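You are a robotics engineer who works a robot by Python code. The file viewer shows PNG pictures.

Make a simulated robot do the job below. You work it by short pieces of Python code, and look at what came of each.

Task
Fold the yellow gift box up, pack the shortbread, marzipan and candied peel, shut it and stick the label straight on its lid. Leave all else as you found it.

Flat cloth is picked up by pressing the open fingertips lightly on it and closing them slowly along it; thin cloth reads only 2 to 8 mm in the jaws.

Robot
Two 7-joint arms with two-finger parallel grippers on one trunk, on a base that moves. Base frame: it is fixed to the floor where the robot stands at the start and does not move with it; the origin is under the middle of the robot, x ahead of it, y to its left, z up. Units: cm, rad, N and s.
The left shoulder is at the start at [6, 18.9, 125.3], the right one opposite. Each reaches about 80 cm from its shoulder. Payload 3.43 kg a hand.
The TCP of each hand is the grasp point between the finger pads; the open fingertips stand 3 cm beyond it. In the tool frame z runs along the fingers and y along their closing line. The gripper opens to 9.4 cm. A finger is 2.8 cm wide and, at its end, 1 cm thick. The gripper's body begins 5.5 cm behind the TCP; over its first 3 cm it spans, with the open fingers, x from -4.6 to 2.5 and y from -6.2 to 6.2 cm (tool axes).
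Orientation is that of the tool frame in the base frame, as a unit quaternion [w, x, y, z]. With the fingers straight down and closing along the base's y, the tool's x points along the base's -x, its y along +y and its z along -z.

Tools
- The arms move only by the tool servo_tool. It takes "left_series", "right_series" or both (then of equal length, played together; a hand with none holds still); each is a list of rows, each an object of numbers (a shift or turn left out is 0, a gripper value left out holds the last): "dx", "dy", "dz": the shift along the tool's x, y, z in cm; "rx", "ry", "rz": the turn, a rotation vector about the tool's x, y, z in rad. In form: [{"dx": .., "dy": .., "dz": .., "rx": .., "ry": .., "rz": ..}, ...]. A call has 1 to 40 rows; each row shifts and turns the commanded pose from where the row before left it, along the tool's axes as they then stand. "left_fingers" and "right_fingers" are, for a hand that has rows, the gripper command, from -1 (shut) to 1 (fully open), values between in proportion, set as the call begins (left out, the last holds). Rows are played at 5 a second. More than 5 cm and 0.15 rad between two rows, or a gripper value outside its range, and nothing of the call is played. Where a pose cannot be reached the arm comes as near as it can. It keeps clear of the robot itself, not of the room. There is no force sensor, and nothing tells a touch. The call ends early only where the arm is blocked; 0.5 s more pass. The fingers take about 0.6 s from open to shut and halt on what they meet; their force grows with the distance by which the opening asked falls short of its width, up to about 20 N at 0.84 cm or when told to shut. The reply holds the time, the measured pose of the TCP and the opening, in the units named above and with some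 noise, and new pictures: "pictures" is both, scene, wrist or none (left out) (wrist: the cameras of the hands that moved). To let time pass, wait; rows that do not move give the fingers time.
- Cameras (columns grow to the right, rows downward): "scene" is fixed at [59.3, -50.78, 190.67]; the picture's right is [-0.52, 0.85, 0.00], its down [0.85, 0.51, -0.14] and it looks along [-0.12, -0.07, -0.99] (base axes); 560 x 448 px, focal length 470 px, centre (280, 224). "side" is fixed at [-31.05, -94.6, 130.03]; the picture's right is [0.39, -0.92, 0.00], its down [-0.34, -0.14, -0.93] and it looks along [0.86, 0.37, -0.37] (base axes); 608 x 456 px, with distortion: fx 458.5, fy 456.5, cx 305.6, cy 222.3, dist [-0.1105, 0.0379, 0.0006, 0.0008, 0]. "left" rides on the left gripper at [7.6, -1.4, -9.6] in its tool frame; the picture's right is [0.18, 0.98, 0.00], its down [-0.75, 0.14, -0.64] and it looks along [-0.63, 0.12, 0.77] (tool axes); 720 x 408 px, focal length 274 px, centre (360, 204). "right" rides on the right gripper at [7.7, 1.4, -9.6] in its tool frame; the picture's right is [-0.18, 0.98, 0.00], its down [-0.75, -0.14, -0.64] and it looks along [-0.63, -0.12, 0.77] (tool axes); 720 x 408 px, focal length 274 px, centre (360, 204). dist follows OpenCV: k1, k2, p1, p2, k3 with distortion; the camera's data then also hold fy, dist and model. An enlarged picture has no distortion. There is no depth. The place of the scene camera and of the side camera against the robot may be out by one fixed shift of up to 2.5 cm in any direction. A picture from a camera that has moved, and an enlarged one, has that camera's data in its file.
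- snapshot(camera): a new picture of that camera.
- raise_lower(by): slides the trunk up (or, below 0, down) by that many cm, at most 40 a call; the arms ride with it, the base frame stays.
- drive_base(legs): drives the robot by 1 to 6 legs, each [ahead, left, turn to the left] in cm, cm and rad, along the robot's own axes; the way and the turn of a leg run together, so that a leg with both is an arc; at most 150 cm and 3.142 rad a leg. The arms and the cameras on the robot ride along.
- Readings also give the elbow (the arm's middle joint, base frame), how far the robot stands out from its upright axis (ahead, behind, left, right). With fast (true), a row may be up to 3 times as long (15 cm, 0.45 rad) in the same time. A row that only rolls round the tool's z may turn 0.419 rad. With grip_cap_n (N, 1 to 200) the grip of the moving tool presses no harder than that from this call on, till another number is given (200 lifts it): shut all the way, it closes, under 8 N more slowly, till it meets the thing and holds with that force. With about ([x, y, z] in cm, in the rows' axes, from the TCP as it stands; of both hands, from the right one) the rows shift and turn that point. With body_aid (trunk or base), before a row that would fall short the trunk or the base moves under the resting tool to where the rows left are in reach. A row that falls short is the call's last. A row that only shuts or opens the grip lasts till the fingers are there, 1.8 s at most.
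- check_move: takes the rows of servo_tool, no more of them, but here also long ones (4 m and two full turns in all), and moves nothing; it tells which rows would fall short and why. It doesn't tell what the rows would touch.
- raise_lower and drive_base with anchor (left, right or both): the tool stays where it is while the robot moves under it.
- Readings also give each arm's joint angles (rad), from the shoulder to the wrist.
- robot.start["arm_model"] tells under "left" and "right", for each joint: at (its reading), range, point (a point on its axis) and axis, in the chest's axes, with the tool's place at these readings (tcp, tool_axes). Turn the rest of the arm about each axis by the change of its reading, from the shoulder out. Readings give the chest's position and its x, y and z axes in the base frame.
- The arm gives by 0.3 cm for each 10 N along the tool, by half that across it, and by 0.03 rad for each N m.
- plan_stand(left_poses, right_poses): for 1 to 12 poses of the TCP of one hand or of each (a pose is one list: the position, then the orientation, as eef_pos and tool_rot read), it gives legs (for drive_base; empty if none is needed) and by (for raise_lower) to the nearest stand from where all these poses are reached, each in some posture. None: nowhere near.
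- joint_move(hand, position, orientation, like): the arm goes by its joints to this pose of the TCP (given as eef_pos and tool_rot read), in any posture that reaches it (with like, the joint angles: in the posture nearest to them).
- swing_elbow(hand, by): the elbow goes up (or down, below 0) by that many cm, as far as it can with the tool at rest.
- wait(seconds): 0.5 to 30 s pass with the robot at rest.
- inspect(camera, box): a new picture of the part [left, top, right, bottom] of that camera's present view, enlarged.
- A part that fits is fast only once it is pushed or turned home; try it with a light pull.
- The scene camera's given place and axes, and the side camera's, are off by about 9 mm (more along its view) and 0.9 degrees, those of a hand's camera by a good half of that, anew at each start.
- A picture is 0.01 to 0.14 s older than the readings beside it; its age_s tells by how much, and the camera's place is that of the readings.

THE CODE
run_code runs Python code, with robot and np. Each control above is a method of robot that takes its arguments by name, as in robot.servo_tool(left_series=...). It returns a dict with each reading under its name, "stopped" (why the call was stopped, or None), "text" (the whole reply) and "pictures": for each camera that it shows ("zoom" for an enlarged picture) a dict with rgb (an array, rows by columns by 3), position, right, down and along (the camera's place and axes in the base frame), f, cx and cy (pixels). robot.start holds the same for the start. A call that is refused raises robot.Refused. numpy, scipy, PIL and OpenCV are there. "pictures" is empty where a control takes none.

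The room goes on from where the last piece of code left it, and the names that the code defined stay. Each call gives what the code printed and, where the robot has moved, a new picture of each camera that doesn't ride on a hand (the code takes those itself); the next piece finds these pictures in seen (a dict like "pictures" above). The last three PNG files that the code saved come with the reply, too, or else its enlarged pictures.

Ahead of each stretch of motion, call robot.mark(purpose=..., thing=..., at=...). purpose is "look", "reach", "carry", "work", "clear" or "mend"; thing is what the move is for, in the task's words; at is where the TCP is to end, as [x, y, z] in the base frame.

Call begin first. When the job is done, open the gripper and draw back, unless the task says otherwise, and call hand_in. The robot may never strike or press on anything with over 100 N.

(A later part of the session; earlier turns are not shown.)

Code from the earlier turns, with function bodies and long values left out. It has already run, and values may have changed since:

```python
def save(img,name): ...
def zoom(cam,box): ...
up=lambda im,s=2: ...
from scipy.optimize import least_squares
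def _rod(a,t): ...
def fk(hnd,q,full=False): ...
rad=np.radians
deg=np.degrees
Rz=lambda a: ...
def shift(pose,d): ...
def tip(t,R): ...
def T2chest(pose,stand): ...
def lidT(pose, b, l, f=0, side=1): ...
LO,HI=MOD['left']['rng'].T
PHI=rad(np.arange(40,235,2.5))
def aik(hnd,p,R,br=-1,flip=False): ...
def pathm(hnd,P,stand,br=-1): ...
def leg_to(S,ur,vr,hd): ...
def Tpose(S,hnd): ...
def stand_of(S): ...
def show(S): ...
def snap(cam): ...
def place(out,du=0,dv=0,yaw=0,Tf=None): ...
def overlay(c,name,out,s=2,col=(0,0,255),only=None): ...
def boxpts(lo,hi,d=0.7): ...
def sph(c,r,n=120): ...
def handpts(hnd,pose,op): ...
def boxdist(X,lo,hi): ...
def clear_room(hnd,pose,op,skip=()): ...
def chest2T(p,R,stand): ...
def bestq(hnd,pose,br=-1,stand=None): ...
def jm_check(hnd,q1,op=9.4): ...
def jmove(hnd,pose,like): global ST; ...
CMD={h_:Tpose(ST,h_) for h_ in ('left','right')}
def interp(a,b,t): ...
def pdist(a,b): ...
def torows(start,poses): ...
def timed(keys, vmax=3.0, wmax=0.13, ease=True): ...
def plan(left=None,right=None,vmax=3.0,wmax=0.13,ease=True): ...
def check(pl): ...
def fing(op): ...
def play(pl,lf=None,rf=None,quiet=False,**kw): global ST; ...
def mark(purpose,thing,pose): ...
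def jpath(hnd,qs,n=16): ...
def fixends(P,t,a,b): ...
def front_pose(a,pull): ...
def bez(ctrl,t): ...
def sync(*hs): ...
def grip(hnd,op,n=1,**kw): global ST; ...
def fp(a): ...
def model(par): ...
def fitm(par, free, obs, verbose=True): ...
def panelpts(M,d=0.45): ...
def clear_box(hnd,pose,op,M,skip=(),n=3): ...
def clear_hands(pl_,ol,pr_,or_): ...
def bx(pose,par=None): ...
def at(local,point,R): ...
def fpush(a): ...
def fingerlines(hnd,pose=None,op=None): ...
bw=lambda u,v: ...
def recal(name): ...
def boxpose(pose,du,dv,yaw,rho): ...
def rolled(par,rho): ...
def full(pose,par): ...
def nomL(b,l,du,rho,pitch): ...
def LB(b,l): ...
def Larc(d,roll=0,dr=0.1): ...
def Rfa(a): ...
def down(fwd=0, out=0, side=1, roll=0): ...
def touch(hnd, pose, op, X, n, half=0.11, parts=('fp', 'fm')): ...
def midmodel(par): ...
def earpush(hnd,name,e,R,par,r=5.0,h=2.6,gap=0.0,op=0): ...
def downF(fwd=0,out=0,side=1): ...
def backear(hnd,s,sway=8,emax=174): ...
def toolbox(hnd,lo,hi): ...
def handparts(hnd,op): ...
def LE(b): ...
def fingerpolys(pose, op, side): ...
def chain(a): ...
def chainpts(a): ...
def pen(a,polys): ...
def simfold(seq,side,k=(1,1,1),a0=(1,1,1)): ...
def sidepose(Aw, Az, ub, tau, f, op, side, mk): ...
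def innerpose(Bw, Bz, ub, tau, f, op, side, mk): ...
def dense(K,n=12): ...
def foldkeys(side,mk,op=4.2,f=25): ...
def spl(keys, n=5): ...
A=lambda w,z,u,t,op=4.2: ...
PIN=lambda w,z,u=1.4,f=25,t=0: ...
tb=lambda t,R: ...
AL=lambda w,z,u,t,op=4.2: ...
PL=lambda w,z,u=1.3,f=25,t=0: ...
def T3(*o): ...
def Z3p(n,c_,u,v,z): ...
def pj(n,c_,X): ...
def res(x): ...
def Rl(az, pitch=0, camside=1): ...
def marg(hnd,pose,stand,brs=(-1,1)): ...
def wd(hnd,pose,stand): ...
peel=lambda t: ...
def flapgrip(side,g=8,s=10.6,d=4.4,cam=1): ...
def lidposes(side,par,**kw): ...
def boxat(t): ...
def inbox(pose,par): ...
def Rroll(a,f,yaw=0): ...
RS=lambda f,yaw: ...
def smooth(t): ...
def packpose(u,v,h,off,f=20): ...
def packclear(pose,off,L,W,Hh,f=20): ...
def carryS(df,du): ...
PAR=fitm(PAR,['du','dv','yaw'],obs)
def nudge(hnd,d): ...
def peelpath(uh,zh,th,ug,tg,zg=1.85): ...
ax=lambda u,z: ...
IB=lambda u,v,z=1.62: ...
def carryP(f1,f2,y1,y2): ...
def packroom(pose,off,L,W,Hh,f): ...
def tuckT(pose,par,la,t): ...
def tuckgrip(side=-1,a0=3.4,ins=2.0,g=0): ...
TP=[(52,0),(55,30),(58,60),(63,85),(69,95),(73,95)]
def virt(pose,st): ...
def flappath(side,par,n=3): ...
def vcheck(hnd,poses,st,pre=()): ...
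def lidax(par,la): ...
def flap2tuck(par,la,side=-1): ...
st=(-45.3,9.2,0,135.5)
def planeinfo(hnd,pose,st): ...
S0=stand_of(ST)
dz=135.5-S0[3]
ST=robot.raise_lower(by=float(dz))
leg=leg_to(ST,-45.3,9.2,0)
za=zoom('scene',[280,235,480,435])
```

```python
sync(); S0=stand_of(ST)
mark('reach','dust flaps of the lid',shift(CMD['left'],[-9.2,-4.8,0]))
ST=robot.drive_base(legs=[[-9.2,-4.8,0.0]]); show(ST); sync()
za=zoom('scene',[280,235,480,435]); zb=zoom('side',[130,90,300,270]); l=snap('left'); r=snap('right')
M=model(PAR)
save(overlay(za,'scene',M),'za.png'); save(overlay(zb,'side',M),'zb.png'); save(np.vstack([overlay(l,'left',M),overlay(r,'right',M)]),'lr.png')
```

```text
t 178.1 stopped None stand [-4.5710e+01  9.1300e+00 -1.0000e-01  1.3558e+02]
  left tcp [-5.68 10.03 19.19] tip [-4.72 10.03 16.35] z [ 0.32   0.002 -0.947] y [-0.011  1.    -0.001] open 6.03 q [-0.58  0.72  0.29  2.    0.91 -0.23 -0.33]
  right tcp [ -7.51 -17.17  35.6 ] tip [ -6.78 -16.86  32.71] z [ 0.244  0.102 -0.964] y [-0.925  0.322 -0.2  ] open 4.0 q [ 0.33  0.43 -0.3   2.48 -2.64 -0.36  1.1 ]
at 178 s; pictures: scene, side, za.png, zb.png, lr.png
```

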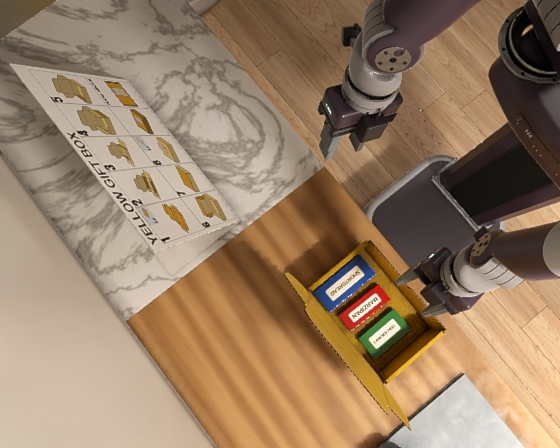

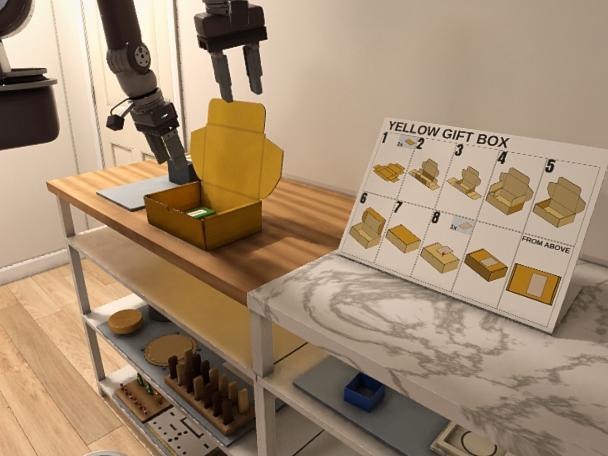

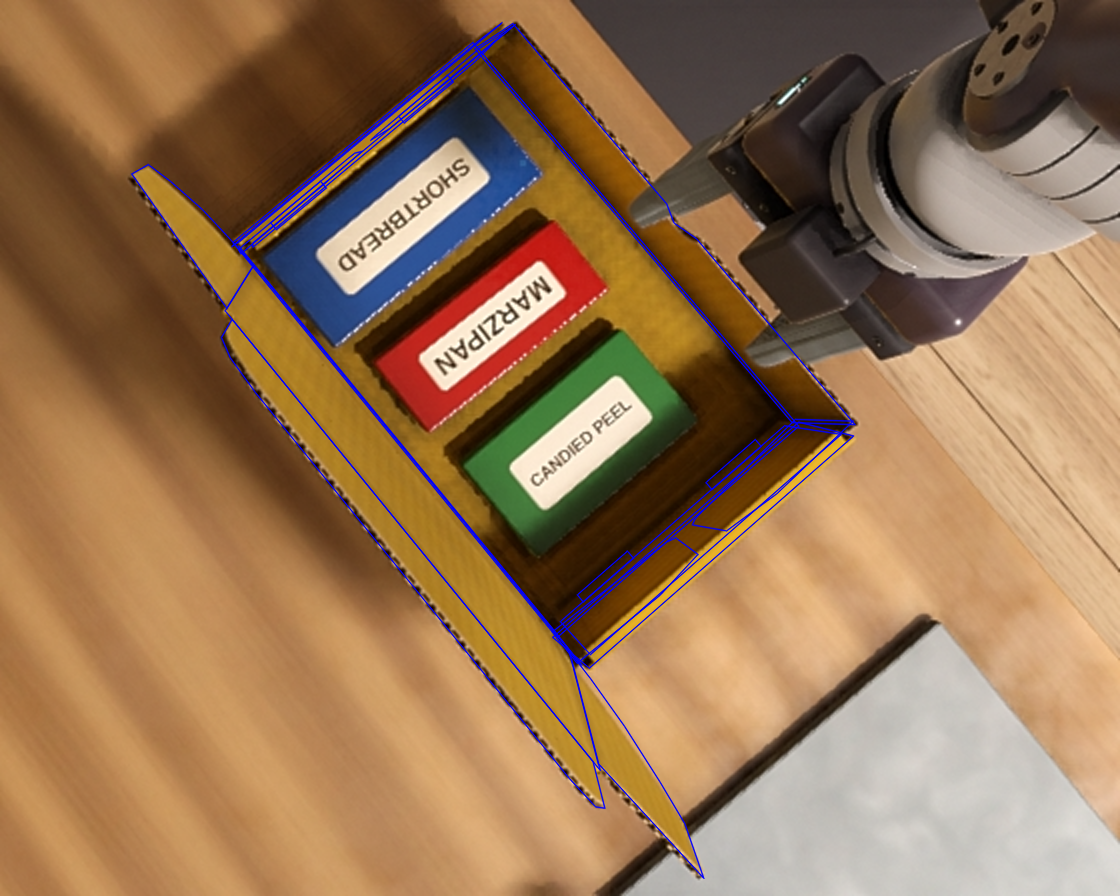

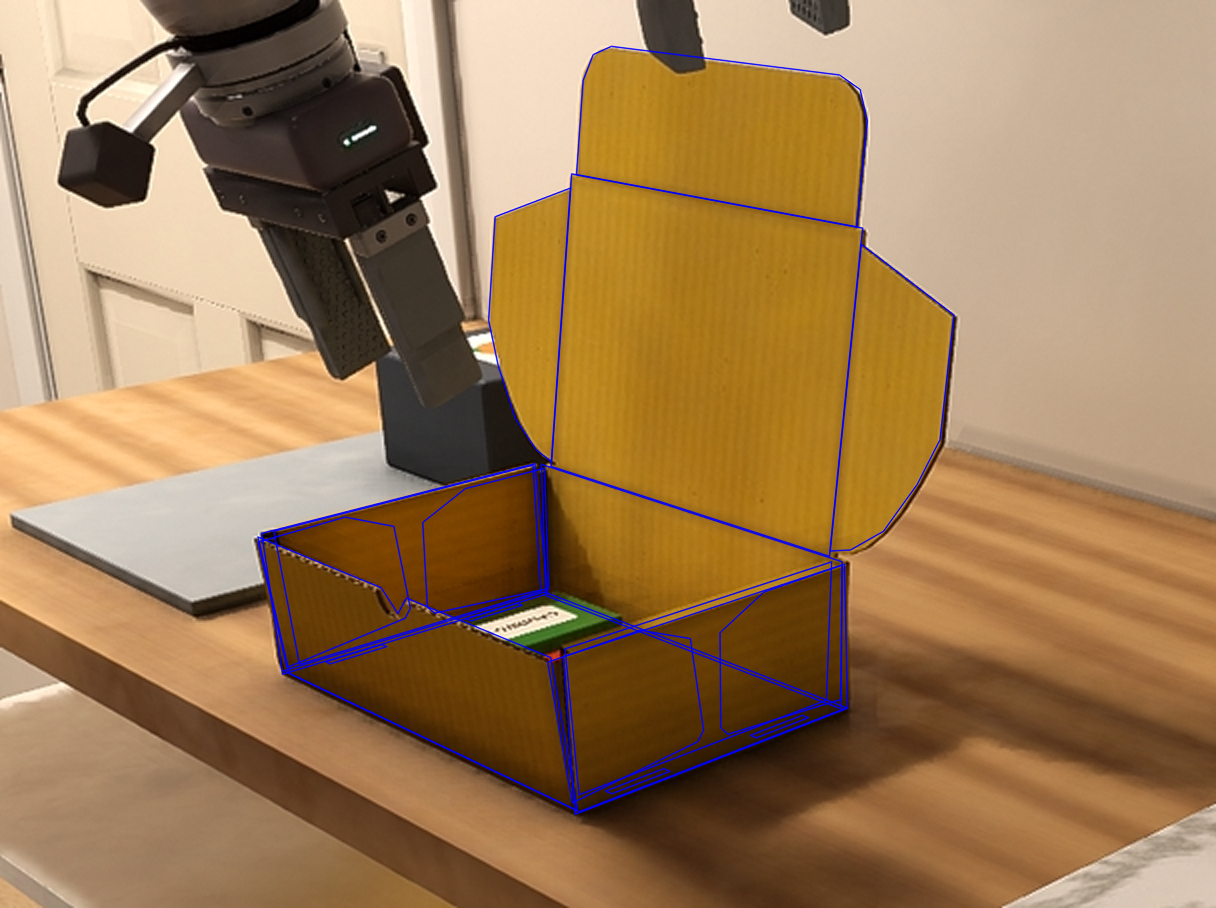

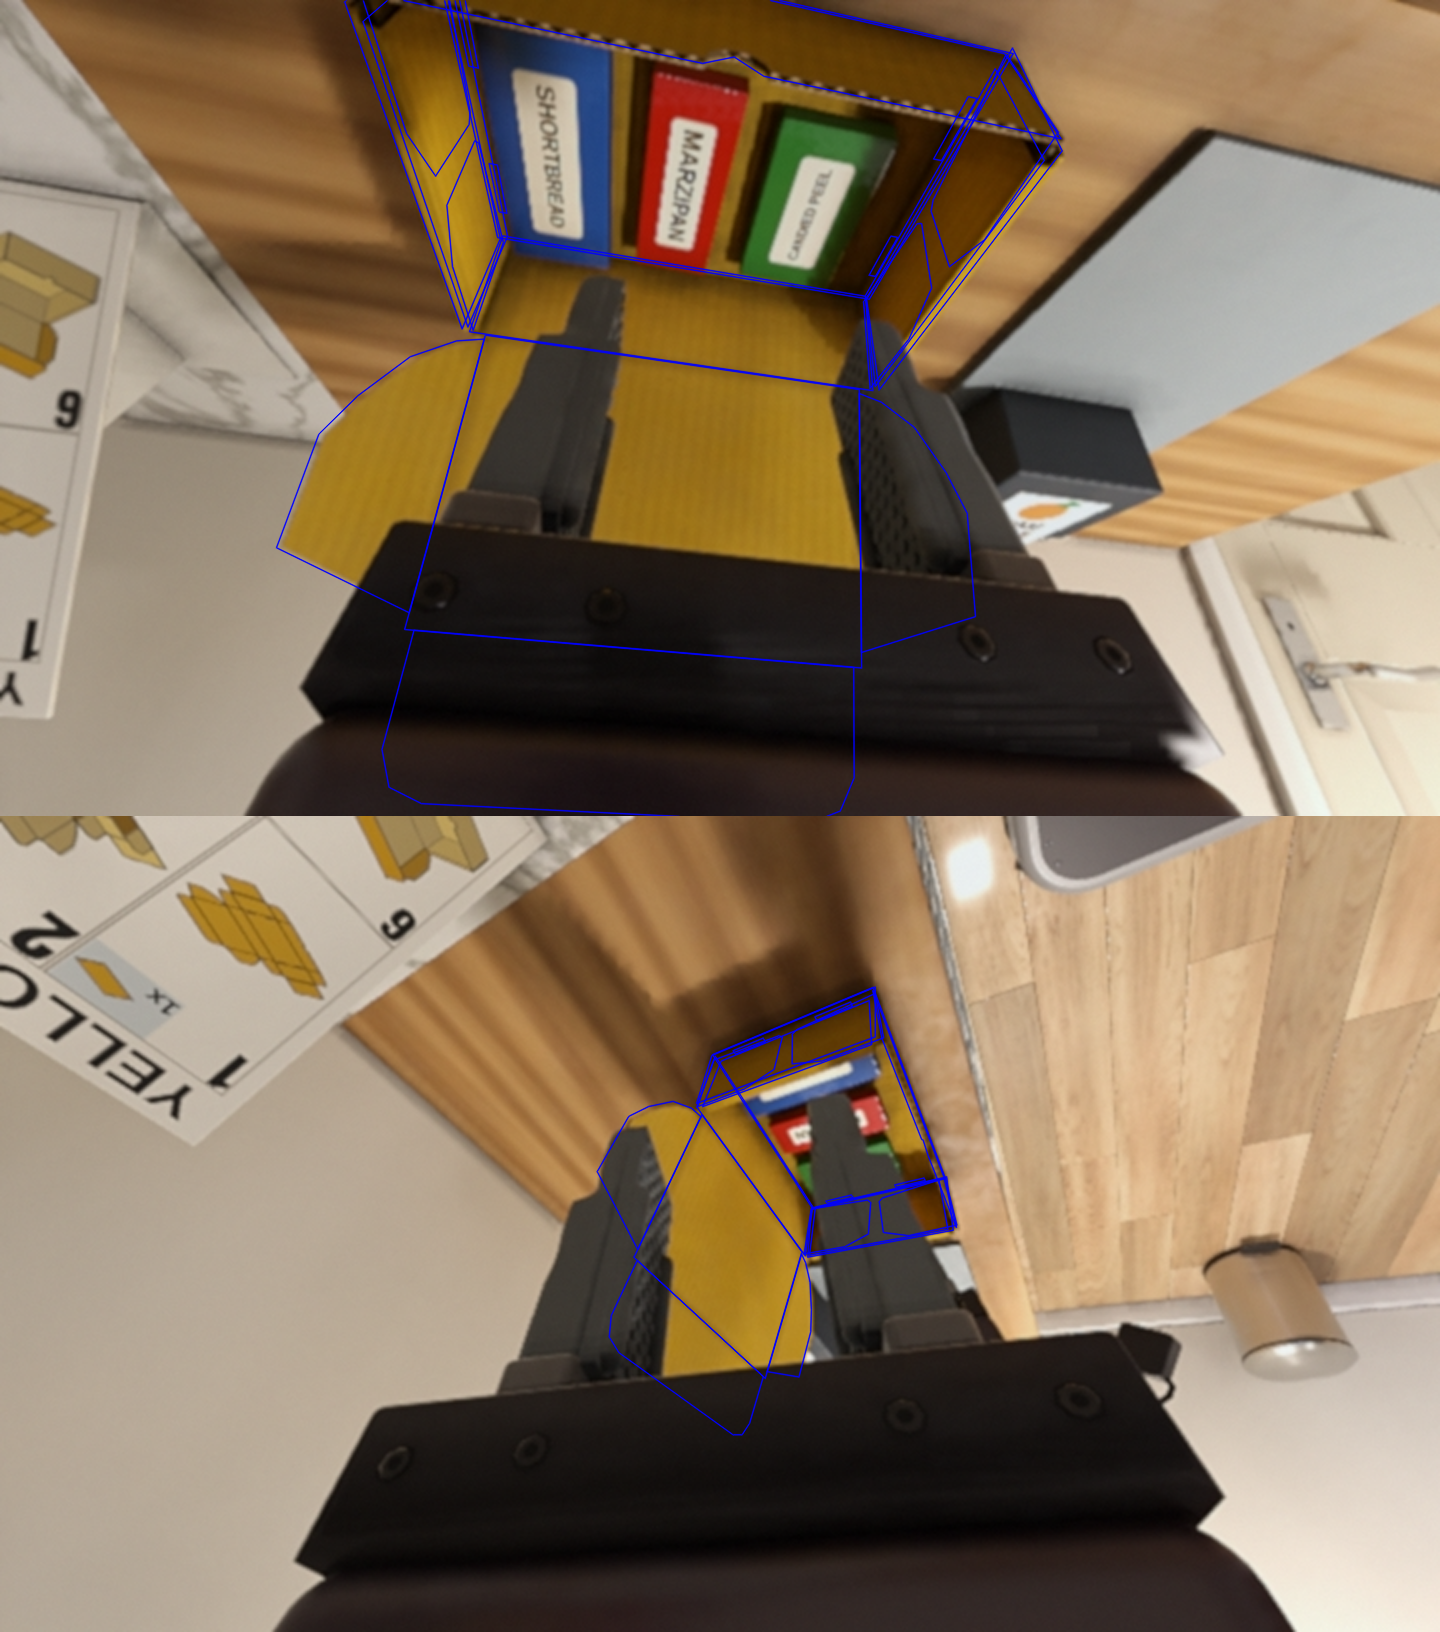

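```python
st=stand_of(ST); M=model(PAR)
LP=[(9,0),(9.5,25),(10.5,50),(13,72),(19,88),(27,94),(40,94),(54,94)]
def tipof(p): return p[0]+3*p[1][:,2]
AP={}
for hnd,side in (('left',1),('right',-1)):
    P,X=flappath(side,PAR,2); R0=P[0][1]
    def onflap(la): return tipof(bx(lidT(flapgrip(side),PAR['ba'],PAR['ba']+la,0,side),PAR))
    g=tip(onflap(PAR['la'])+[0.1,0,0.1],R0)          # straddling the flap where it stands now
    pre=tip(tipof(g)+[-3.0,side*0.8,4.2],R0); top=tip(tipof(g)+[-0.2,side*0.2,2.9],R0)
    q1,m=bestq(hnd,pre,1); print(hnd,q1.round(2),round(m,2),round(bestq(hnd,top,1)[1],2),round(bestq(hnd,g,1)[1],2),tipof(g).round(2))
    J,t=jpath(hnd,[ST[hnd+'_joint angles'],q1],14); J=fixends(J,t,CMD[hnd],pre)
    A=J+spl([pre,top,tip(tipof(g)+[0.15,0,0.9],R0),tip(onflap(-2),R0),P[0]],2)
    AP[hnd]=A
    for p in A: print('   ',tipof(p).round(1),p[1][:,2].round(2),clear_box(hnd,p,3.2,M,n=2),clear_room(hnd,p,3.2))
    r=robot.check_move(**{hnd+'_series':torows(CMD[hnd],A+P[1:])}); print(r['text'][:400])
```

```text
left [ 0.01  0.67  0.46  1.31  0.24  0.62 -1.77] 0.34 0.3 0.35 [11.16 24.31 17.82]
    [-3.5  9.8 16.4] [ 0.3  -0.03 -0.95] [(9.0, 'fm', 'front'), (9.0, 'fp', 'front')] (16.01, 'fp', 'table')
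    [-2.3  9.8 16.6] [ 0.29 -0.07 -0.96] [(9.4, 'fm', 'front'), (9.7, 'fp', 'front')] (16.19, 'fp', 'table')
    [-1.1  9.9 16.9] [ 0.27 -0.1  -0.96] [(9.8, 'fp', 'lid'), (9.9, 'fm', 'front')] (16.45, 'fp', 'table')
    [ 0.1 10.3 17.2] [ 0.25 -0.12 -0.96] [(8.5, 'fp', 'lid'), (10.1, 'fp', 'tuck')] (16.78, 'fp', 'table')
    [ 1.2 10.9 17.5] [ 0.24 -0.14 -0.96] [(7.3, 'fp', 'lid'), (8.6, 'fp', 'tuck')] (17.14, 'fm', 'table')
    [ 2.3 11.7 17.9] [ 0.22 -0.16 -0.96] [(6.1, 'fp', 'lid'), (7.2, 'fp', 'tuck')] (17.52, 'fm', 'table')
    [ 3.4 12.7 18.4] [ 0.21 -0.17 -0.96] [(5.0, 'fp', 'lid'), (5.9, 'fp', 'tuck')] (17.92, 'fm', 'table')
    [ 4.4 13.9 18.8] [ 0.19 -0.18 -0.96] [(4.1, 'fp', 'lid'), (4.7, 'fp', 'tuck')] (18.35, 'fm', 'table')
    [ 5.2 15.3 19.3] [ 0.18 -0.18 -0.97] [(3.2, 'fp', 'lid'), (3.7, 'fp', 'tuck')] (18.81, 'fm', 'table')
    [ 6.1 16.9 19.8] [ 0.16 -0.18 -0.97] [(2.5, 'fp', 'lid'), (3.0, 'fp', 'tuck')] (19.29, 'fm', 'table')
    [ 6.8 18.7 20.3] [ 0.15 -0.18 -0.97] [(1.9, 'fp', 'lid'), (2.3, 'fp', 'dustL')] (18.35, 'fp', 'disp')
    [ 7.4 20.7 20.9] [ 0.13 -0.17 -0.98] [(1.5, 'fp', 'dustL'), (1.5, 'fp', 'lid')] (17.35, 'fp', 'disp')
    [ 7.8 22.8 21.4] [ 0.11 -0.16 -0.98] [(1.6, 'fp', 'dustL'), (2.2, 'fp', 'lid')] (16.51, 'fp', 'disp')
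    [ 8.2 25.1 22. ] [ 0.1  -0.14 -0.99] [(2.5, 'fp', 'dustL'), (4.0, 'fp', 'lid')] (15.88, 'fp', 'disp')
    [ 9.8 24.8 21.5] [ 0.1  -0.14 -0.99] [(1.7, 'fp', 'dustL'), (3.5, 'fp', 'lid')] (15.35, 'fp', 'disp')
    [11.  24.5 20.7] [ 0.1  -0.14 -0.99] [(1.4, 'fp', 'dustL'), (2.1, 'fm', 'dustL')] (14.67, 'fp', 'disp')
    [11.4 24.4 19.7] [ 0.1  -0.14 -0.99] [(1.4, 'fm', 'dustL'), (1.5, 'fp', 'dustL')] (13.88, 'fp', 'disp')
    [11.3 24.3 18.7] [ 0.1  -0.14 -0.99] [(1.3, 'fm', 'dustL'), (1.4, 'fp', 'dustL')] (13.12, 'fp', 'disp')
    [10.8 24.3 18.2] [ 0.1  -0.14 -0.99] [(0.9, 'fp', 'dustL'), (1.7, 'fm', 'dustL')] (12.72, 'fp', 'disp')
    [10.1 24.3 17.8] [ 0.1  -0.14 -0.99] [(0.2, 'fp', 'dustL'), (2.3, 'fm', 'dustL')] (12.55, 'fp', 'disp')
    [ 9.1 24.3 17.8] [ 0.1  -0.14 -0.99] [(0.1, 'fp', 'dustL'), (3.0, 'fp', 'lid')] (12.65, 'fp', 'disp')
    [ 8.1 24.3 17.8] [ 0.1  -0.14 -0.99] [(0.3, 'fp', 'dustL'), (3.0, 'fp', 'lid')] (12.98, 'fp', 'disp')
every row is in reach
right [ 0.    0.72  0.38  1.35  0.24  0.62 -1.79] 0.34 0.3 0.3 [11.5  -5.79 17.82]
    [ -2.7 -16.9  33.1] [ 0.34  0.09 -0.93] [(20.8, 'fm', 'dustR'), (21.5, 'fm', 'tuck')] (15.59, 'fm', 'card2')
    [  1.  -17.4  33.4] [ 0.43  0.06 -0.9 ] [(19.6, 'fm', 'dustR'), (19.8, 'fp', 'dustR')] (12.32, 'fm', 'card2')
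    [  4.1 -18.1  33.7] [ 0.49  0.01 -0.87] [(18.4, 'fp', 'dustR'), (19.1, 'fm', 'dustR')] (9.67, 'fm', 'card2')
    [  6.6 -19.   33.7] [ 0.53 -0.04 -0.85] [(17.6, 'fp', 'dustR'), (19.0, 'fm', 'dustR')] (7.64, 'fm', 'card2')
    [  8.5 -19.9  33.4] [ 0.54 -0.1  -0.83] [(17.2, 'fp', 'dustR'), (19.0, 'fm', 'dustR')] (6.15, 'fm', 'card2')
    [  9.8 -20.7  32.8] [ 0.53 -0.16 -0.83] [(16.9, 'fp', 'dustR'), (18.8, 'fm', 'dustR')] (4.92, 'fm', 'card2')
    [ 10.5 -21.1  31.9] [ 0.5  -0.2  -0.84] [(16.4, 'fp', 'dustR'), (18.3, 'fm', 'dustR')] (3.68, 'fm', 'card2')
    [ 10.8 -21.   30.6] [ 0.46 -0.23 -0.86] [(15.5, 'fp', 'dustR'), (17.3, 'fm', 'dustR')] (2.44, 'fm', 'card2')
    [ 10.6 -20.3  29.1] [ 0.4  -0.23 -0.89] [(14.2, 'fp', 'dustR'), (15.6, 'fm', 'dustR')] (1.67, 'fm', 'card2')
    [ 10.2 -18.9  27.5] [ 0.33 -0.21 -0.92] [(12.4, 'fp', 'dustR'), (13.4, 'fm', 'dustR')] (2.74, 'fm', 'card2')
    [  9.7 -16.8  25.8] [ 0.26 -0.16 -0.95] [(10.2, 'fp', 'dustR'), (10.6, 'fm', 'dustR')] (4.76, 'fm', 'card2')
    [  9.2 -14.   24.2] [ 0.2  -0.09 -0.98] [(7.4, 'fm', 'dustR'), (7.7, 'fp', 'dustR')] (7.57, 'fm', 'card2')
    [  8.7 -10.6  22.9] [ 0.14  0.02 -0.99] [(4.5, 'fm', 'dustR'), (5.7, 'fp', 'dustR')] (9.19, 'cam', 'card2')
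    [ 8.5 -6.6 22. ] [ 0.09  0.14 -0.99] [(2.4, 'fm', 'dustR'), (3.9, 'fm', 'lid')] (8.45, 'cam', 'card2')
    [10.1 -6.3 21.5] [ 0.09  0.14 -0.99] [(1.7, 'fm', 'dustR'), (3.5, 'fm', 'lid')] (7.29, 'cam', 'card2')
    [11.3 -6.  20.7] [ 0.09  0.14 -0.99] [(1.4, 'fm', 'dustR'), (2.1, 'fp', 'dustR')] (6.32, 'cam', 'card2')
    [11.7 -5.9 19.7] [ 0.09  0.14 -0.99] [(1.3, 'fp', 'dustR'), (1.6, 'fm', 'dustR')] (5.88, 'cam', 'card2')
    [11.7 -5.8 18.7] [ 0.09  0.14 -0.99] [(1.2, 'fp', 'dustR'), (1.4, 'fm', 'dustR')] (5.76, 'cam', 'card2')
    [11.2 -5.8 18.2] [ 0.09  0.14 -0.99] [(0.9, 'fm', 'dustR'), (1.6, 'fp', 'dustR')] (5.98, 'cam', 'card2')
    [10.5 -5.8 17.8] [ 0.09  0.14 -0.99] [(0.2, 'fm', 'dustR'), (2.2, 'fp', 'dustR')] (6.44, 'cam', 'card2')
    [ 9.5 -5.8 17.8] [ 0.09  0.14 -0.99] [(0.1, 'fm', 'dustR'), (3.0, 'fm', 'lid')] (7.16, 'cam', 'card2')
    [ 8.4 -5.8 17.8] [ 0.09  0.14 -0.99] [(0.2, 'fm', 'dustR'), (3.0, 'fm', 'lid')] (7.99, 'cam', 'card2')
every row is in reach
at 178 s; pictures: scene, side
```

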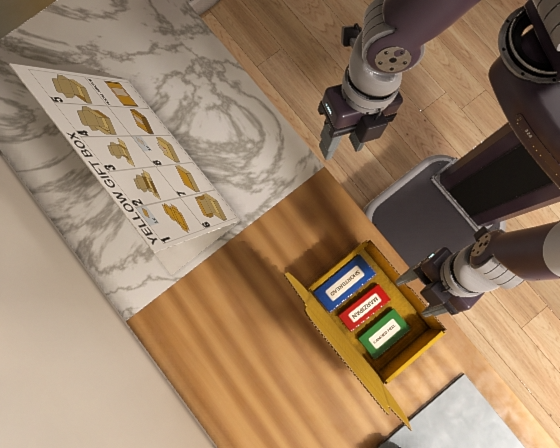

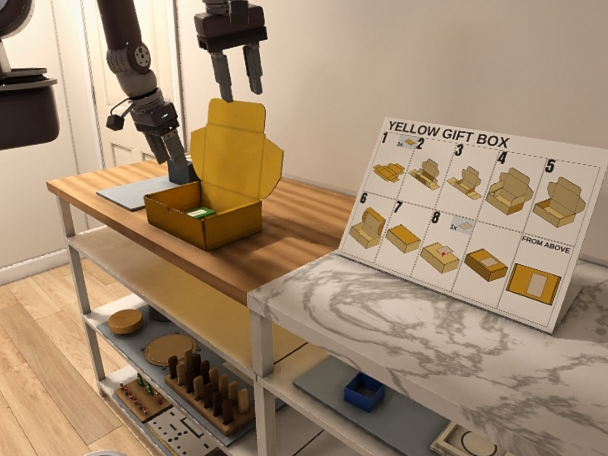

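```python
def wpath(hnd,tips,W,q0,q3=0.32):
    out=[]; q=np.array(q0,float); st=stand_of(ST); Q=[]
    for tp,w in zip(tips,W):
        def res(x):
            p=chest2T(*fk(hnd,np.r_[x,w[:3]]),st); return np.r_[tipof(p)-tp,(x[2]-(w[3] if len(w)>3 else q3))*10]
        x=least_squares(res,q[:4]).x; q=np.r_[x,w[:3]]; Q.append(q); out.append(chest2T(*fk(hnd,q),st))
    return out,np.array(Q)
from scipy.interpolate import PchipInterpolator
hnd,side='right',-1
P,X=flappath(side,PAR,2); R0=P[0][1]
onflap=lambda la,side:tipof(bx(lidT(flapgrip(side),PAR['ba'],PAR['ba']+la,0,side),PAR))
g=tip(onflap(PAR['la'],side)+[0.1,0,0.1],R0); pre=tip(tipof(g)+[-3.0,side*0.8,4.2],R0); top=tip(tipof(g)+[-0.2,side*0.2,2.9],R0)
q0=np.array(ST['right_joint angles']); q1,_=bestq(hnd,pre,1)
t=np.linspace(0,1,15); a=tipof(CMD[hnd]); b=tipof(pre)
tips=a+(b-a)*t[:,None]
W=PchipInterpolator([0,0.25,0.5,0.68,0.85,1],np.array([[q0[4],q0[5],q0[6],q0[2]],[-1.9,-0.2,0.38,0.0],[-0.65,-0.13,-0.85,0.25],[0.1,0.0,-1.6,0.3],[0.22,0.33,-1.74,0.33],[q1[4],q1[5],q1[6],q1[2]]]))(t)
J,Q=wpath(hnd,tips,W,q0); J=fixends(J,t,CMD[hnd],pre)
AP['right']=J+spl([pre,top,tip(tipof(g)+[0.15,0,0.9],R0),tip(onflap(-2,side),R0),P[0]],2)
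for p,q in zip(J,Q[1:]): print('   ',tipof(p).round(1),p[1][:,2].round(2),p[1][:,1].round(2),q.round(2),clear_box(hnd,p,3.2,M,n=1),clear_room(hnd,p,3.2))
# left: direct fingertip path too
hnd,side='left',1
P,X=flappath(side,PAR,2); R0=P[0][1]
g=tip(onflap(PAR['la'],side)+[0.1,0,0.1],R0); pre=tip(tipof(g)+[-3.0,side*0.3,4.0],R0); top=tip(tipof(g)+[-0.2,side*0.1,2.9],R0)
q0=np.array(ST['left_joint angles']); q1,_=bestq(hnd,pre,1); a=tipof(CMD[hnd]); b=tipof(pre)
c=np.array([0.5,21.5,22.0]); tips=((1-t)**2)[:,None]*a+(2*t*(1-t))[:,None]*c+(t**2)[:,None]*b
W=np.r_[q0[4:],q0[2]]+t[:,None]*(np.r_[q1[4:],q1[2]]-np.r_[q0[4:],q0[2]])
J,Q=wpath(hnd,tips,W,q0); J=fixends(J,t,CMD[hnd],pre)
AP['left']=J+spl([pre,top,tip(tipof(g)+[0.15,0,0.9],R0),tip(onflap(-2,side),R0),P[0]],2)
for p,q in zip(J,Q[1:]): print('   ',tipof(p).round(1),p[1][:,2].round(2),p[1][:,1].round(2),q.round(2),clear_box(hnd,p,3.2,M,n=1),clear_room(hnd,p,3.2))
pl=plan(left=AP['left'][:16],right=AP['right'][:16],vmax=2.2); print(len(pl['left'])); check(pl)
for hnd,side in (('left',1),('right',-1)):
    r=robot.check_move(**{hnd+'_series':torows(CMD[hnd],AP[hnd]+flappath(side,PAR,2)[0][1:])}); print(r['text'][:400])
```

```text
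[ -5.7 -16.1  31.9] [ 0.28  0.11 -0.95] [-0.92  0.31 -0.24] [ 0.31  0.43 -0.21  2.44 -2.48 -0.31  0.94] [(21.4, 'fm', 'dustR')] (18.39, 'fm', 'card2')
    [ -4.6 -15.4  31.2] [ 0.32  0.11 -0.94] [-0.92  0.3  -0.27] [ 0.29  0.42 -0.12  2.4  -2.27 -0.26  0.74] [(20.0, 'fm', 'dustR')] (17.47, 'fm', 'card2')
    [ -3.5 -14.7  30.4] [ 0.35  0.11 -0.93] [-0.91  0.28 -0.31] [ 0.26  0.41 -0.04  2.36 -2.03 -0.22  0.51] [(18.6, 'fm', 'dustR')] (16.63, 'fm', 'card2')
    [ -2.4 -13.9  29.7] [ 0.37  0.11 -0.92] [-0.9   0.26 -0.34] [ 0.23  0.4   0.04  2.31 -1.75 -0.19  0.24] [(17.1, 'fm', 'dustR')] (15.9, 'fm', 'card2')
    [ -1.3 -13.2  28.9] [ 0.4   0.09 -0.91] [-0.9   0.24 -0.37] [ 0.19  0.39  0.13  2.26 -1.4  -0.17 -0.11] [(15.7, 'fm', 'dustR')] (15.29, 'fm', 'card2')
    [ -0.2 -12.5  28.1] [ 0.43  0.07 -0.9 ] [-0.89  0.2  -0.41] [ 0.15  0.39  0.2   2.21 -1.01 -0.15 -0.5 ] [(14.3, 'fm', 'dustR')] (14.78, 'fm', 'card2')
    [  0.9 -11.7  27.4] [ 0.44  0.04 -0.9 ] [-0.89  0.16 -0.42] [ 0.1   0.4   0.25  2.16 -0.65 -0.13 -0.85] [(12.9, 'fm', 'dustR')] (14.39, 'fm', 'card2')
    [  2.  -11.   26.6] [ 0.43  0.01 -0.9 ] [-0.9   0.12 -0.42] [ 0.05  0.42  0.27  2.1  -0.29 -0.09 -1.2 ] [(11.4, 'fm', 'dustR')] (14.12, 'fm', 'card2')
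    [  3.  -10.3  25.8] [ 0.4  -0.   -0.91] [-0.91  0.09 -0.4 ] [ 0.01  0.45  0.29  2.02  0.02 -0.04 -1.51] [(9.9, 'fm', 'dustR')] (13.97, 'fm', 'card2')
    [ 4.1 -9.5 25.1] [ 0.37  0.01 -0.93] [-0.93  0.06 -0.36] [ 0.    0.49  0.31  1.93  0.14  0.05 -1.64] [(8.4, 'fm', 'dustR')] (13.93, 'fm', 'card2')
    [ 5.2 -8.8 24.3] [ 0.3   0.04 -0.95] [-0.95  0.05 -0.29] [-0.    0.54  0.32  1.8   0.19  0.19 -1.7 ] [(6.8, 'fm', 'dustR')] (13.73, 'body', 'card2')
    [ 6.3 -8.1 23.5] [ 0.22  0.07 -0.97] [-0.97  0.04 -0.22] [ 0.    0.6   0.33  1.65  0.22  0.34 -1.74] [(5.3, 'fm', 'dustR')] (12.37, 'cam', 'card2')
    [ 7.4 -7.3 22.8] [ 0.16  0.11 -0.98] [-0.99  0.01 -0.16] [ 0.    0.66  0.35  1.51  0.24  0.48 -1.77] [(3.8, 'fm', 'dustR')] (10.31, 'cam', 'card2')
    [ 8.5 -6.6 22. ] [ 0.09  0.14 -0.99] [-1.   -0.01 -0.1 ] [ 0.    0.72  0.38  1.35  0.24  0.62 -1.79] [(2.4, 'fm', 'dustR')] (8.45, 'cam', 'card2')
    [-4.  11.6 17.1] [ 0.29 -0.02 -0.96] [0.06 1.   0.  ] [-0.51  0.69  0.3   1.99  0.87 -0.17 -0.43] [(9.6, 'fm', 'front')] (16.71, 'fm', 'table')
    [-3.2 13.1 17.8] [ 0.27 -0.04 -0.96] [0.14 0.99 0.  ] [-0.43  0.65  0.32  1.98  0.82 -0.11 -0.54] [(10.4, 'fm', 'front')] (17.46, 'fp', 'table')
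    [-2.4 14.6 18.5] [ 0.25 -0.06 -0.97] [ 0.23  0.97 -0.  ] [-0.37  0.63  0.33  1.96  0.77 -0.05 -0.64] [(11.2, 'fm', 'front')] (18.14, 'fp', 'table')
    [-1.5 15.9 19.1] [ 0.23 -0.08 -0.97] [ 0.32  0.95 -0.  ] [-0.3   0.6   0.34  1.93  0.72  0.01 -0.74] [(10.6, 'fp', 'lid')] (18.74, 'fp', 'table')
    [-0.7 17.2 19.6] [ 0.22 -0.1  -0.97] [ 0.41  0.91 -0.  ] [-0.25  0.59  0.36  1.9   0.67  0.07 -0.84] [(9.6, 'fp', 'lid')] (19.29, 'fp', 'table')
    [ 0.2 18.3 20.1] [ 0.21 -0.12 -0.97] [ 0.5   0.87 -0.  ] [-0.2   0.58  0.37  1.85  0.63  0.13 -0.94] [(8.7, 'fp', 'dustL')] (19.79, 'fm', 'table')
    [ 1.1 19.4 20.5] [ 0.19 -0.13 -0.97] [0.59 0.81 0.01] [-0.15  0.57  0.39  1.81  0.58  0.19 -1.04] [(7.7, 'fp', 'dustL')] (20.19, 'fm', 'table')
    [ 2.  20.4 20.9] [ 0.18 -0.15 -0.97] [0.68 0.73 0.02] [-0.11  0.57  0.4   1.75  0.53  0.25 -1.14] [(6.7, 'fp', 'dustL')] (19.79, 'fp', 'disp')
    [ 3.  21.3 21.2] [ 0.17 -0.16 -0.97] [0.77 0.64 0.03] [-0.08  0.58  0.41  1.69  0.48  0.31 -1.25] [(5.7, 'fp', 'dustL')] (18.86, 'fp', 'disp')
    [ 4.  22.2 21.4] [ 0.15 -0.16 -0.97] [0.84 0.54 0.04] [-0.05  0.58  0.43  1.62  0.43  0.37 -1.35] [(4.8, 'fp', 'dustL')] (18.05, 'fp', 'disp')
    [ 5.  22.9 21.6] [ 0.14 -0.16 -0.98] [0.9  0.42 0.06] [-0.03  0.6   0.44  1.55  0.39  0.43 -1.45] [(3.9, 'fp', 'dustL')] (17.35, 'fp', 'disp')
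    [ 6.  23.6 21.8] [ 0.13 -0.16 -0.98] [0.95 0.29 0.07] [-0.02  0.62  0.45  1.47  0.34  0.49 -1.55] [(3.2, 'fp', 'dustL')] (16.76, 'fp', 'disp')
    [ 7.1 24.1 21.8] [ 0.11 -0.15 -0.98] [0.98 0.16 0.09] [-0.01  0.64  0.47  1.39  0.29  0.55 -1.65] [(2.6, 'fp', 'dustL')] (16.3, 'fp', 'disp')
    [ 8.2 24.6 21.8] [ 0.1  -0.14 -0.99] [1.   0.01 0.1 ] [-0.01  0.66  0.48  1.3   0.24  0.61 -1.75] [(2.1, 'fp', 'dustL')] (15.95, 'fp', 'disp')
16
check: every row is in reach
every row is in reach
every row is in reach
at 178 s; pictures: scene, side
```

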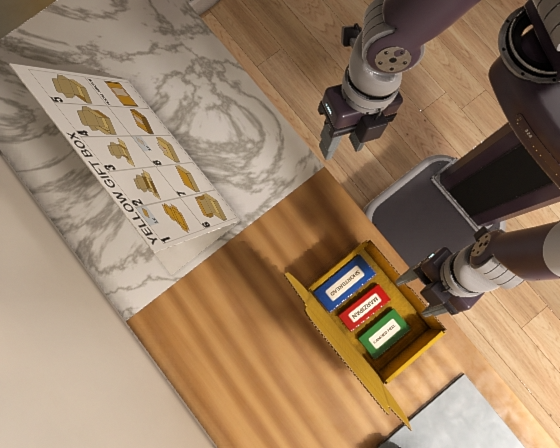

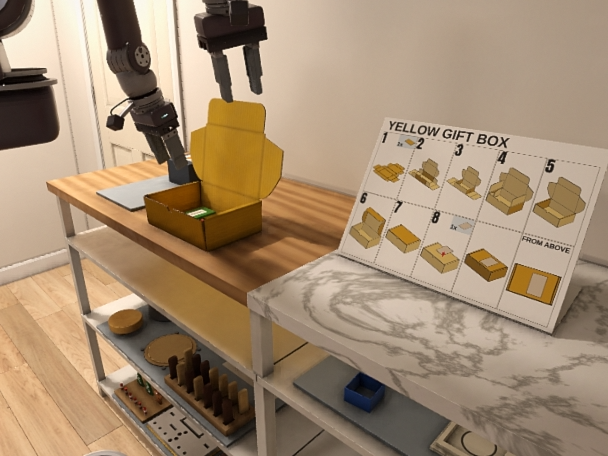

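```python
mark('reach','dust flaps of the lid',AP['left'][15])
ok=play(pl,lf=3.2,rf=3.2)
za=zoom('scene',[250,235,480,445]); zb=zoom('side',[130,70,320,270]); l=snap('left'); r=snap('right')
save(overlay(zb,'side',M),'zb.png'); save(np.vstack([overlay(l,'left',M),overlay(r,'right',M)]),'lr.png')
```

```text
t 182.3 stopped None stand [-4.511e+01  9.290e+00 -9.000e-02  1.356e+02]
  left tcp [11.06 24.91 23.58] tip [11.34 24.49 20.62] z [ 0.094 -0.14  -0.986] y [0.996 0.01  0.094] open 3.21 q [-0.01  0.79  0.39  1.22  0.23  0.66 -1.73]
  right tcp [11.16 -6.3  23.59] tip [11.44 -5.9  20.63] z [ 0.093  0.134 -0.987] y [-0.995 -0.012 -0.096] open 3.21 q [-0.01  1.22 -0.48  1.68  0.23  0.62 -1.76]
  err left [ 0.39  0.08 -0.09] rot [-0.1  0.1 -0.1] rows 16
  err right [ 0.14  0.1  -0.08] rot [-0.3  0.  -0. ] rows 16
at 182 s; pictures: scene, side, zb.png, lr.png
```

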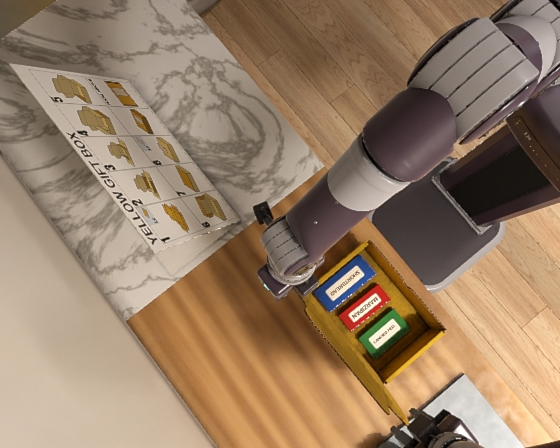

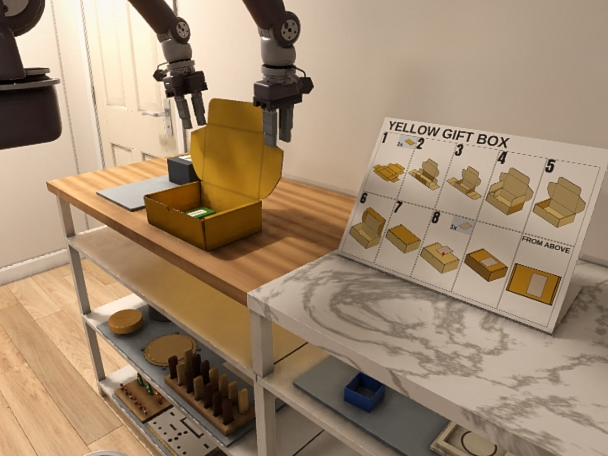

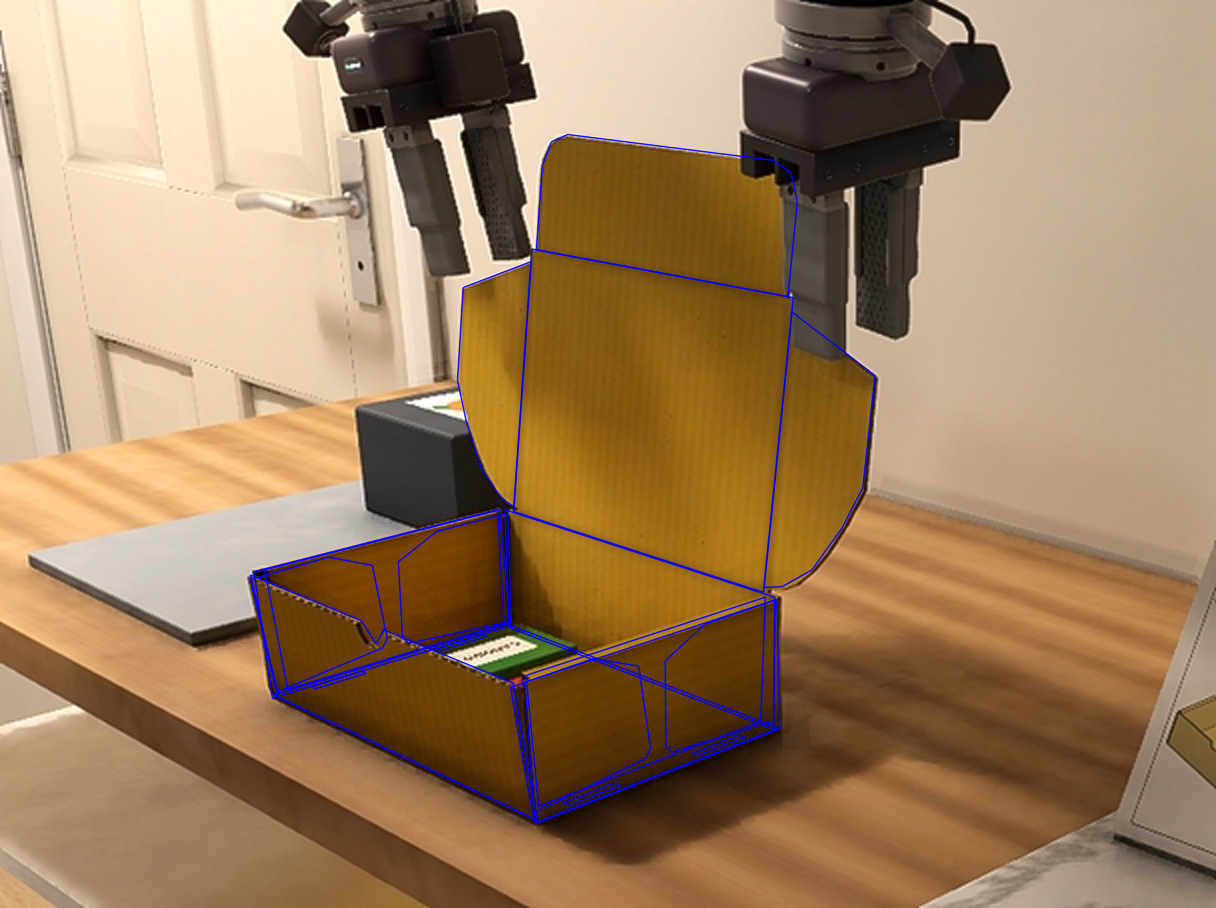

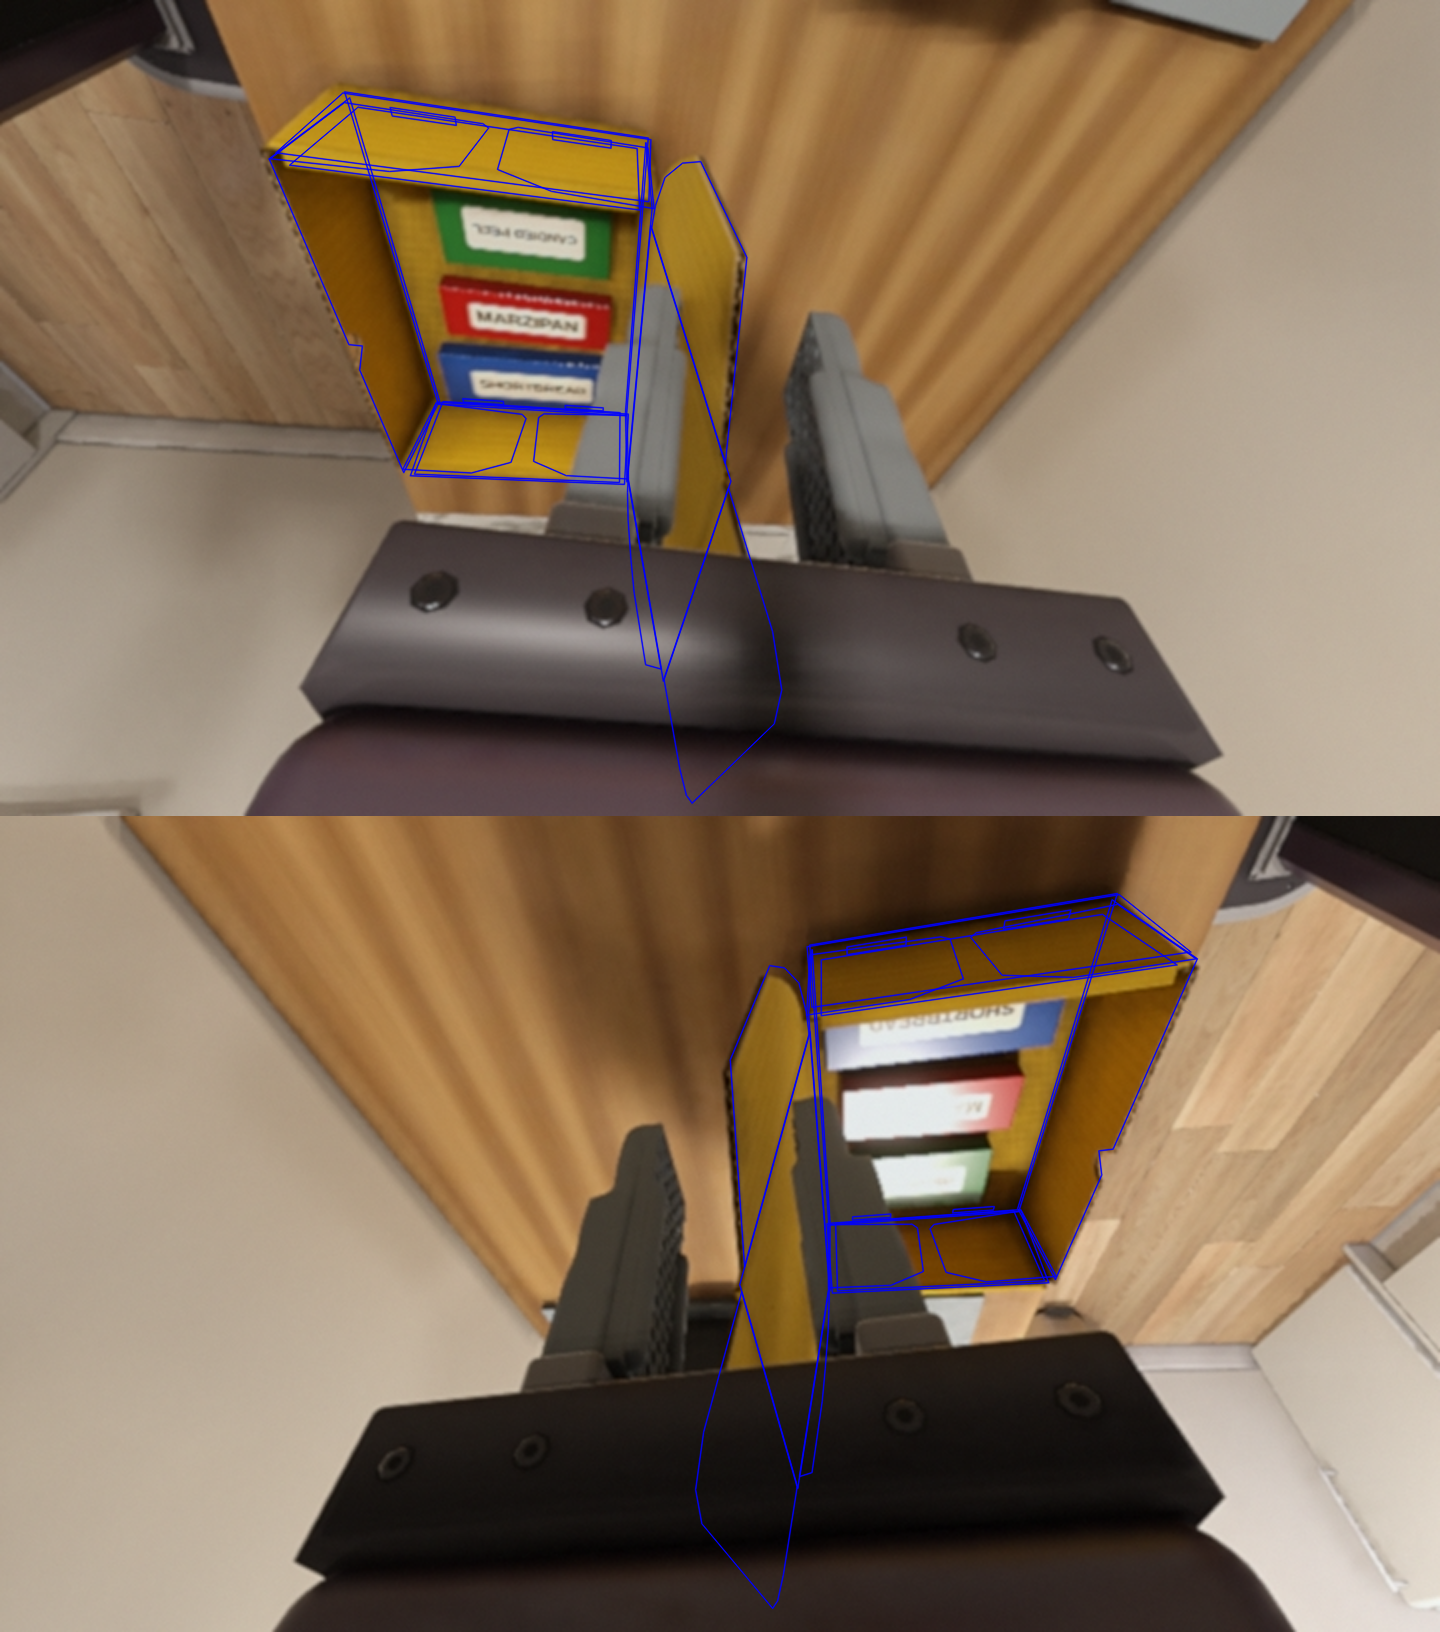

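```python
for i in range(3):
    S=robot.snapshot(camera='left')
    try:
        print([ (Tpose(S,h_)[0]-CMD[h_][0]).round(2) for h_ in ('left','right')],np.round(stand_of(S),2))
    except Exception as e: print(list(S.keys()),e); break
for hnd,side in (('left',1),('right',-1)):
    r=robot.check_move(**{hnd+'_series':torows(CMD[hnd],AP[hnd][16:]+flappath(side,PAR,4)[0][1:])}); print(r['text'][:400])
```

```text
['stopped', 'text', 'taken', 'pictures'] 'left_eef_pos'
every row is in reach
every row is in reach
at 182 s; pictures: scene, side
```

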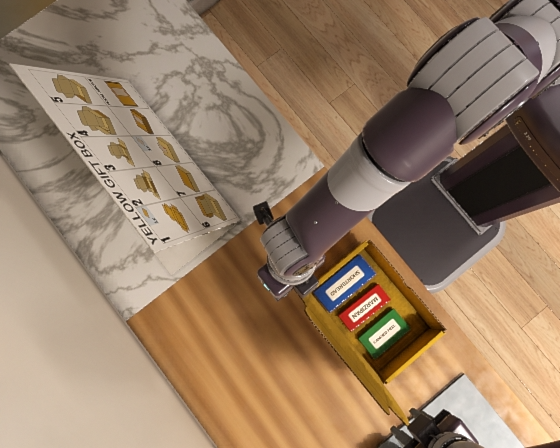

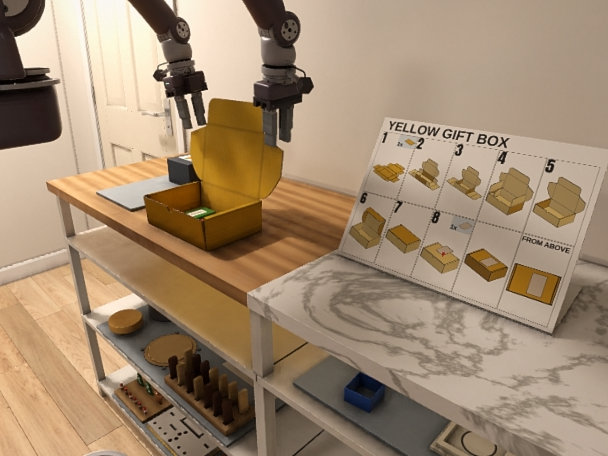

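```python
pl=plan(left=AP['left'][16:],right=AP['right'][16:],vmax=1.2); r=check(pl)
mark('reach','dust flaps of the lid',AP['left'][-1])
if r['text'].startswith('every'): ok=play(pl,lf=2.4,rf=2.4)
zb=zoom('side',[130,70,320,270]); l=snap('left'); r=snap('right')
M=model({**PAR,'la':3.0})
save(overlay(zb,'side',M),'zb.png'); save(np.vstack([overlay(l,'left',M),overlay(r,'right',M)]),'lr.png')
```

```text
check: every row is in reach
t 184.6 stopped None stand [-4.509e+01  9.270e+00 -9.000e-02  1.356e+02]
  left tcp [ 8.15 24.73 20.54] tip [ 8.44 24.31 17.58] z [ 0.094 -0.14  -0.986] y [0.996 0.01  0.094] open 2.42 q [-0.01  0.75  0.48  1.3   0.28  0.53 -1.79]
  right tcp [ 8.32 -5.96 20.82] tip [ 8.6  -5.56 17.86] z [ 0.093  0.134 -0.987] y [-0.995 -0.01  -0.096] open 2.44 q [-0.02  1.2  -0.43  1.81  0.29  0.48 -1.83]
  err left [ 0.34  0.04 -0.26] rot [-0.1  0.1 -0.1] rows 6
  err right [0.15 0.28 0.02] rot [-0.3  0.  -0.1] rows 6
at 185 s; pictures: scene, side, zb.png, lr.png
```

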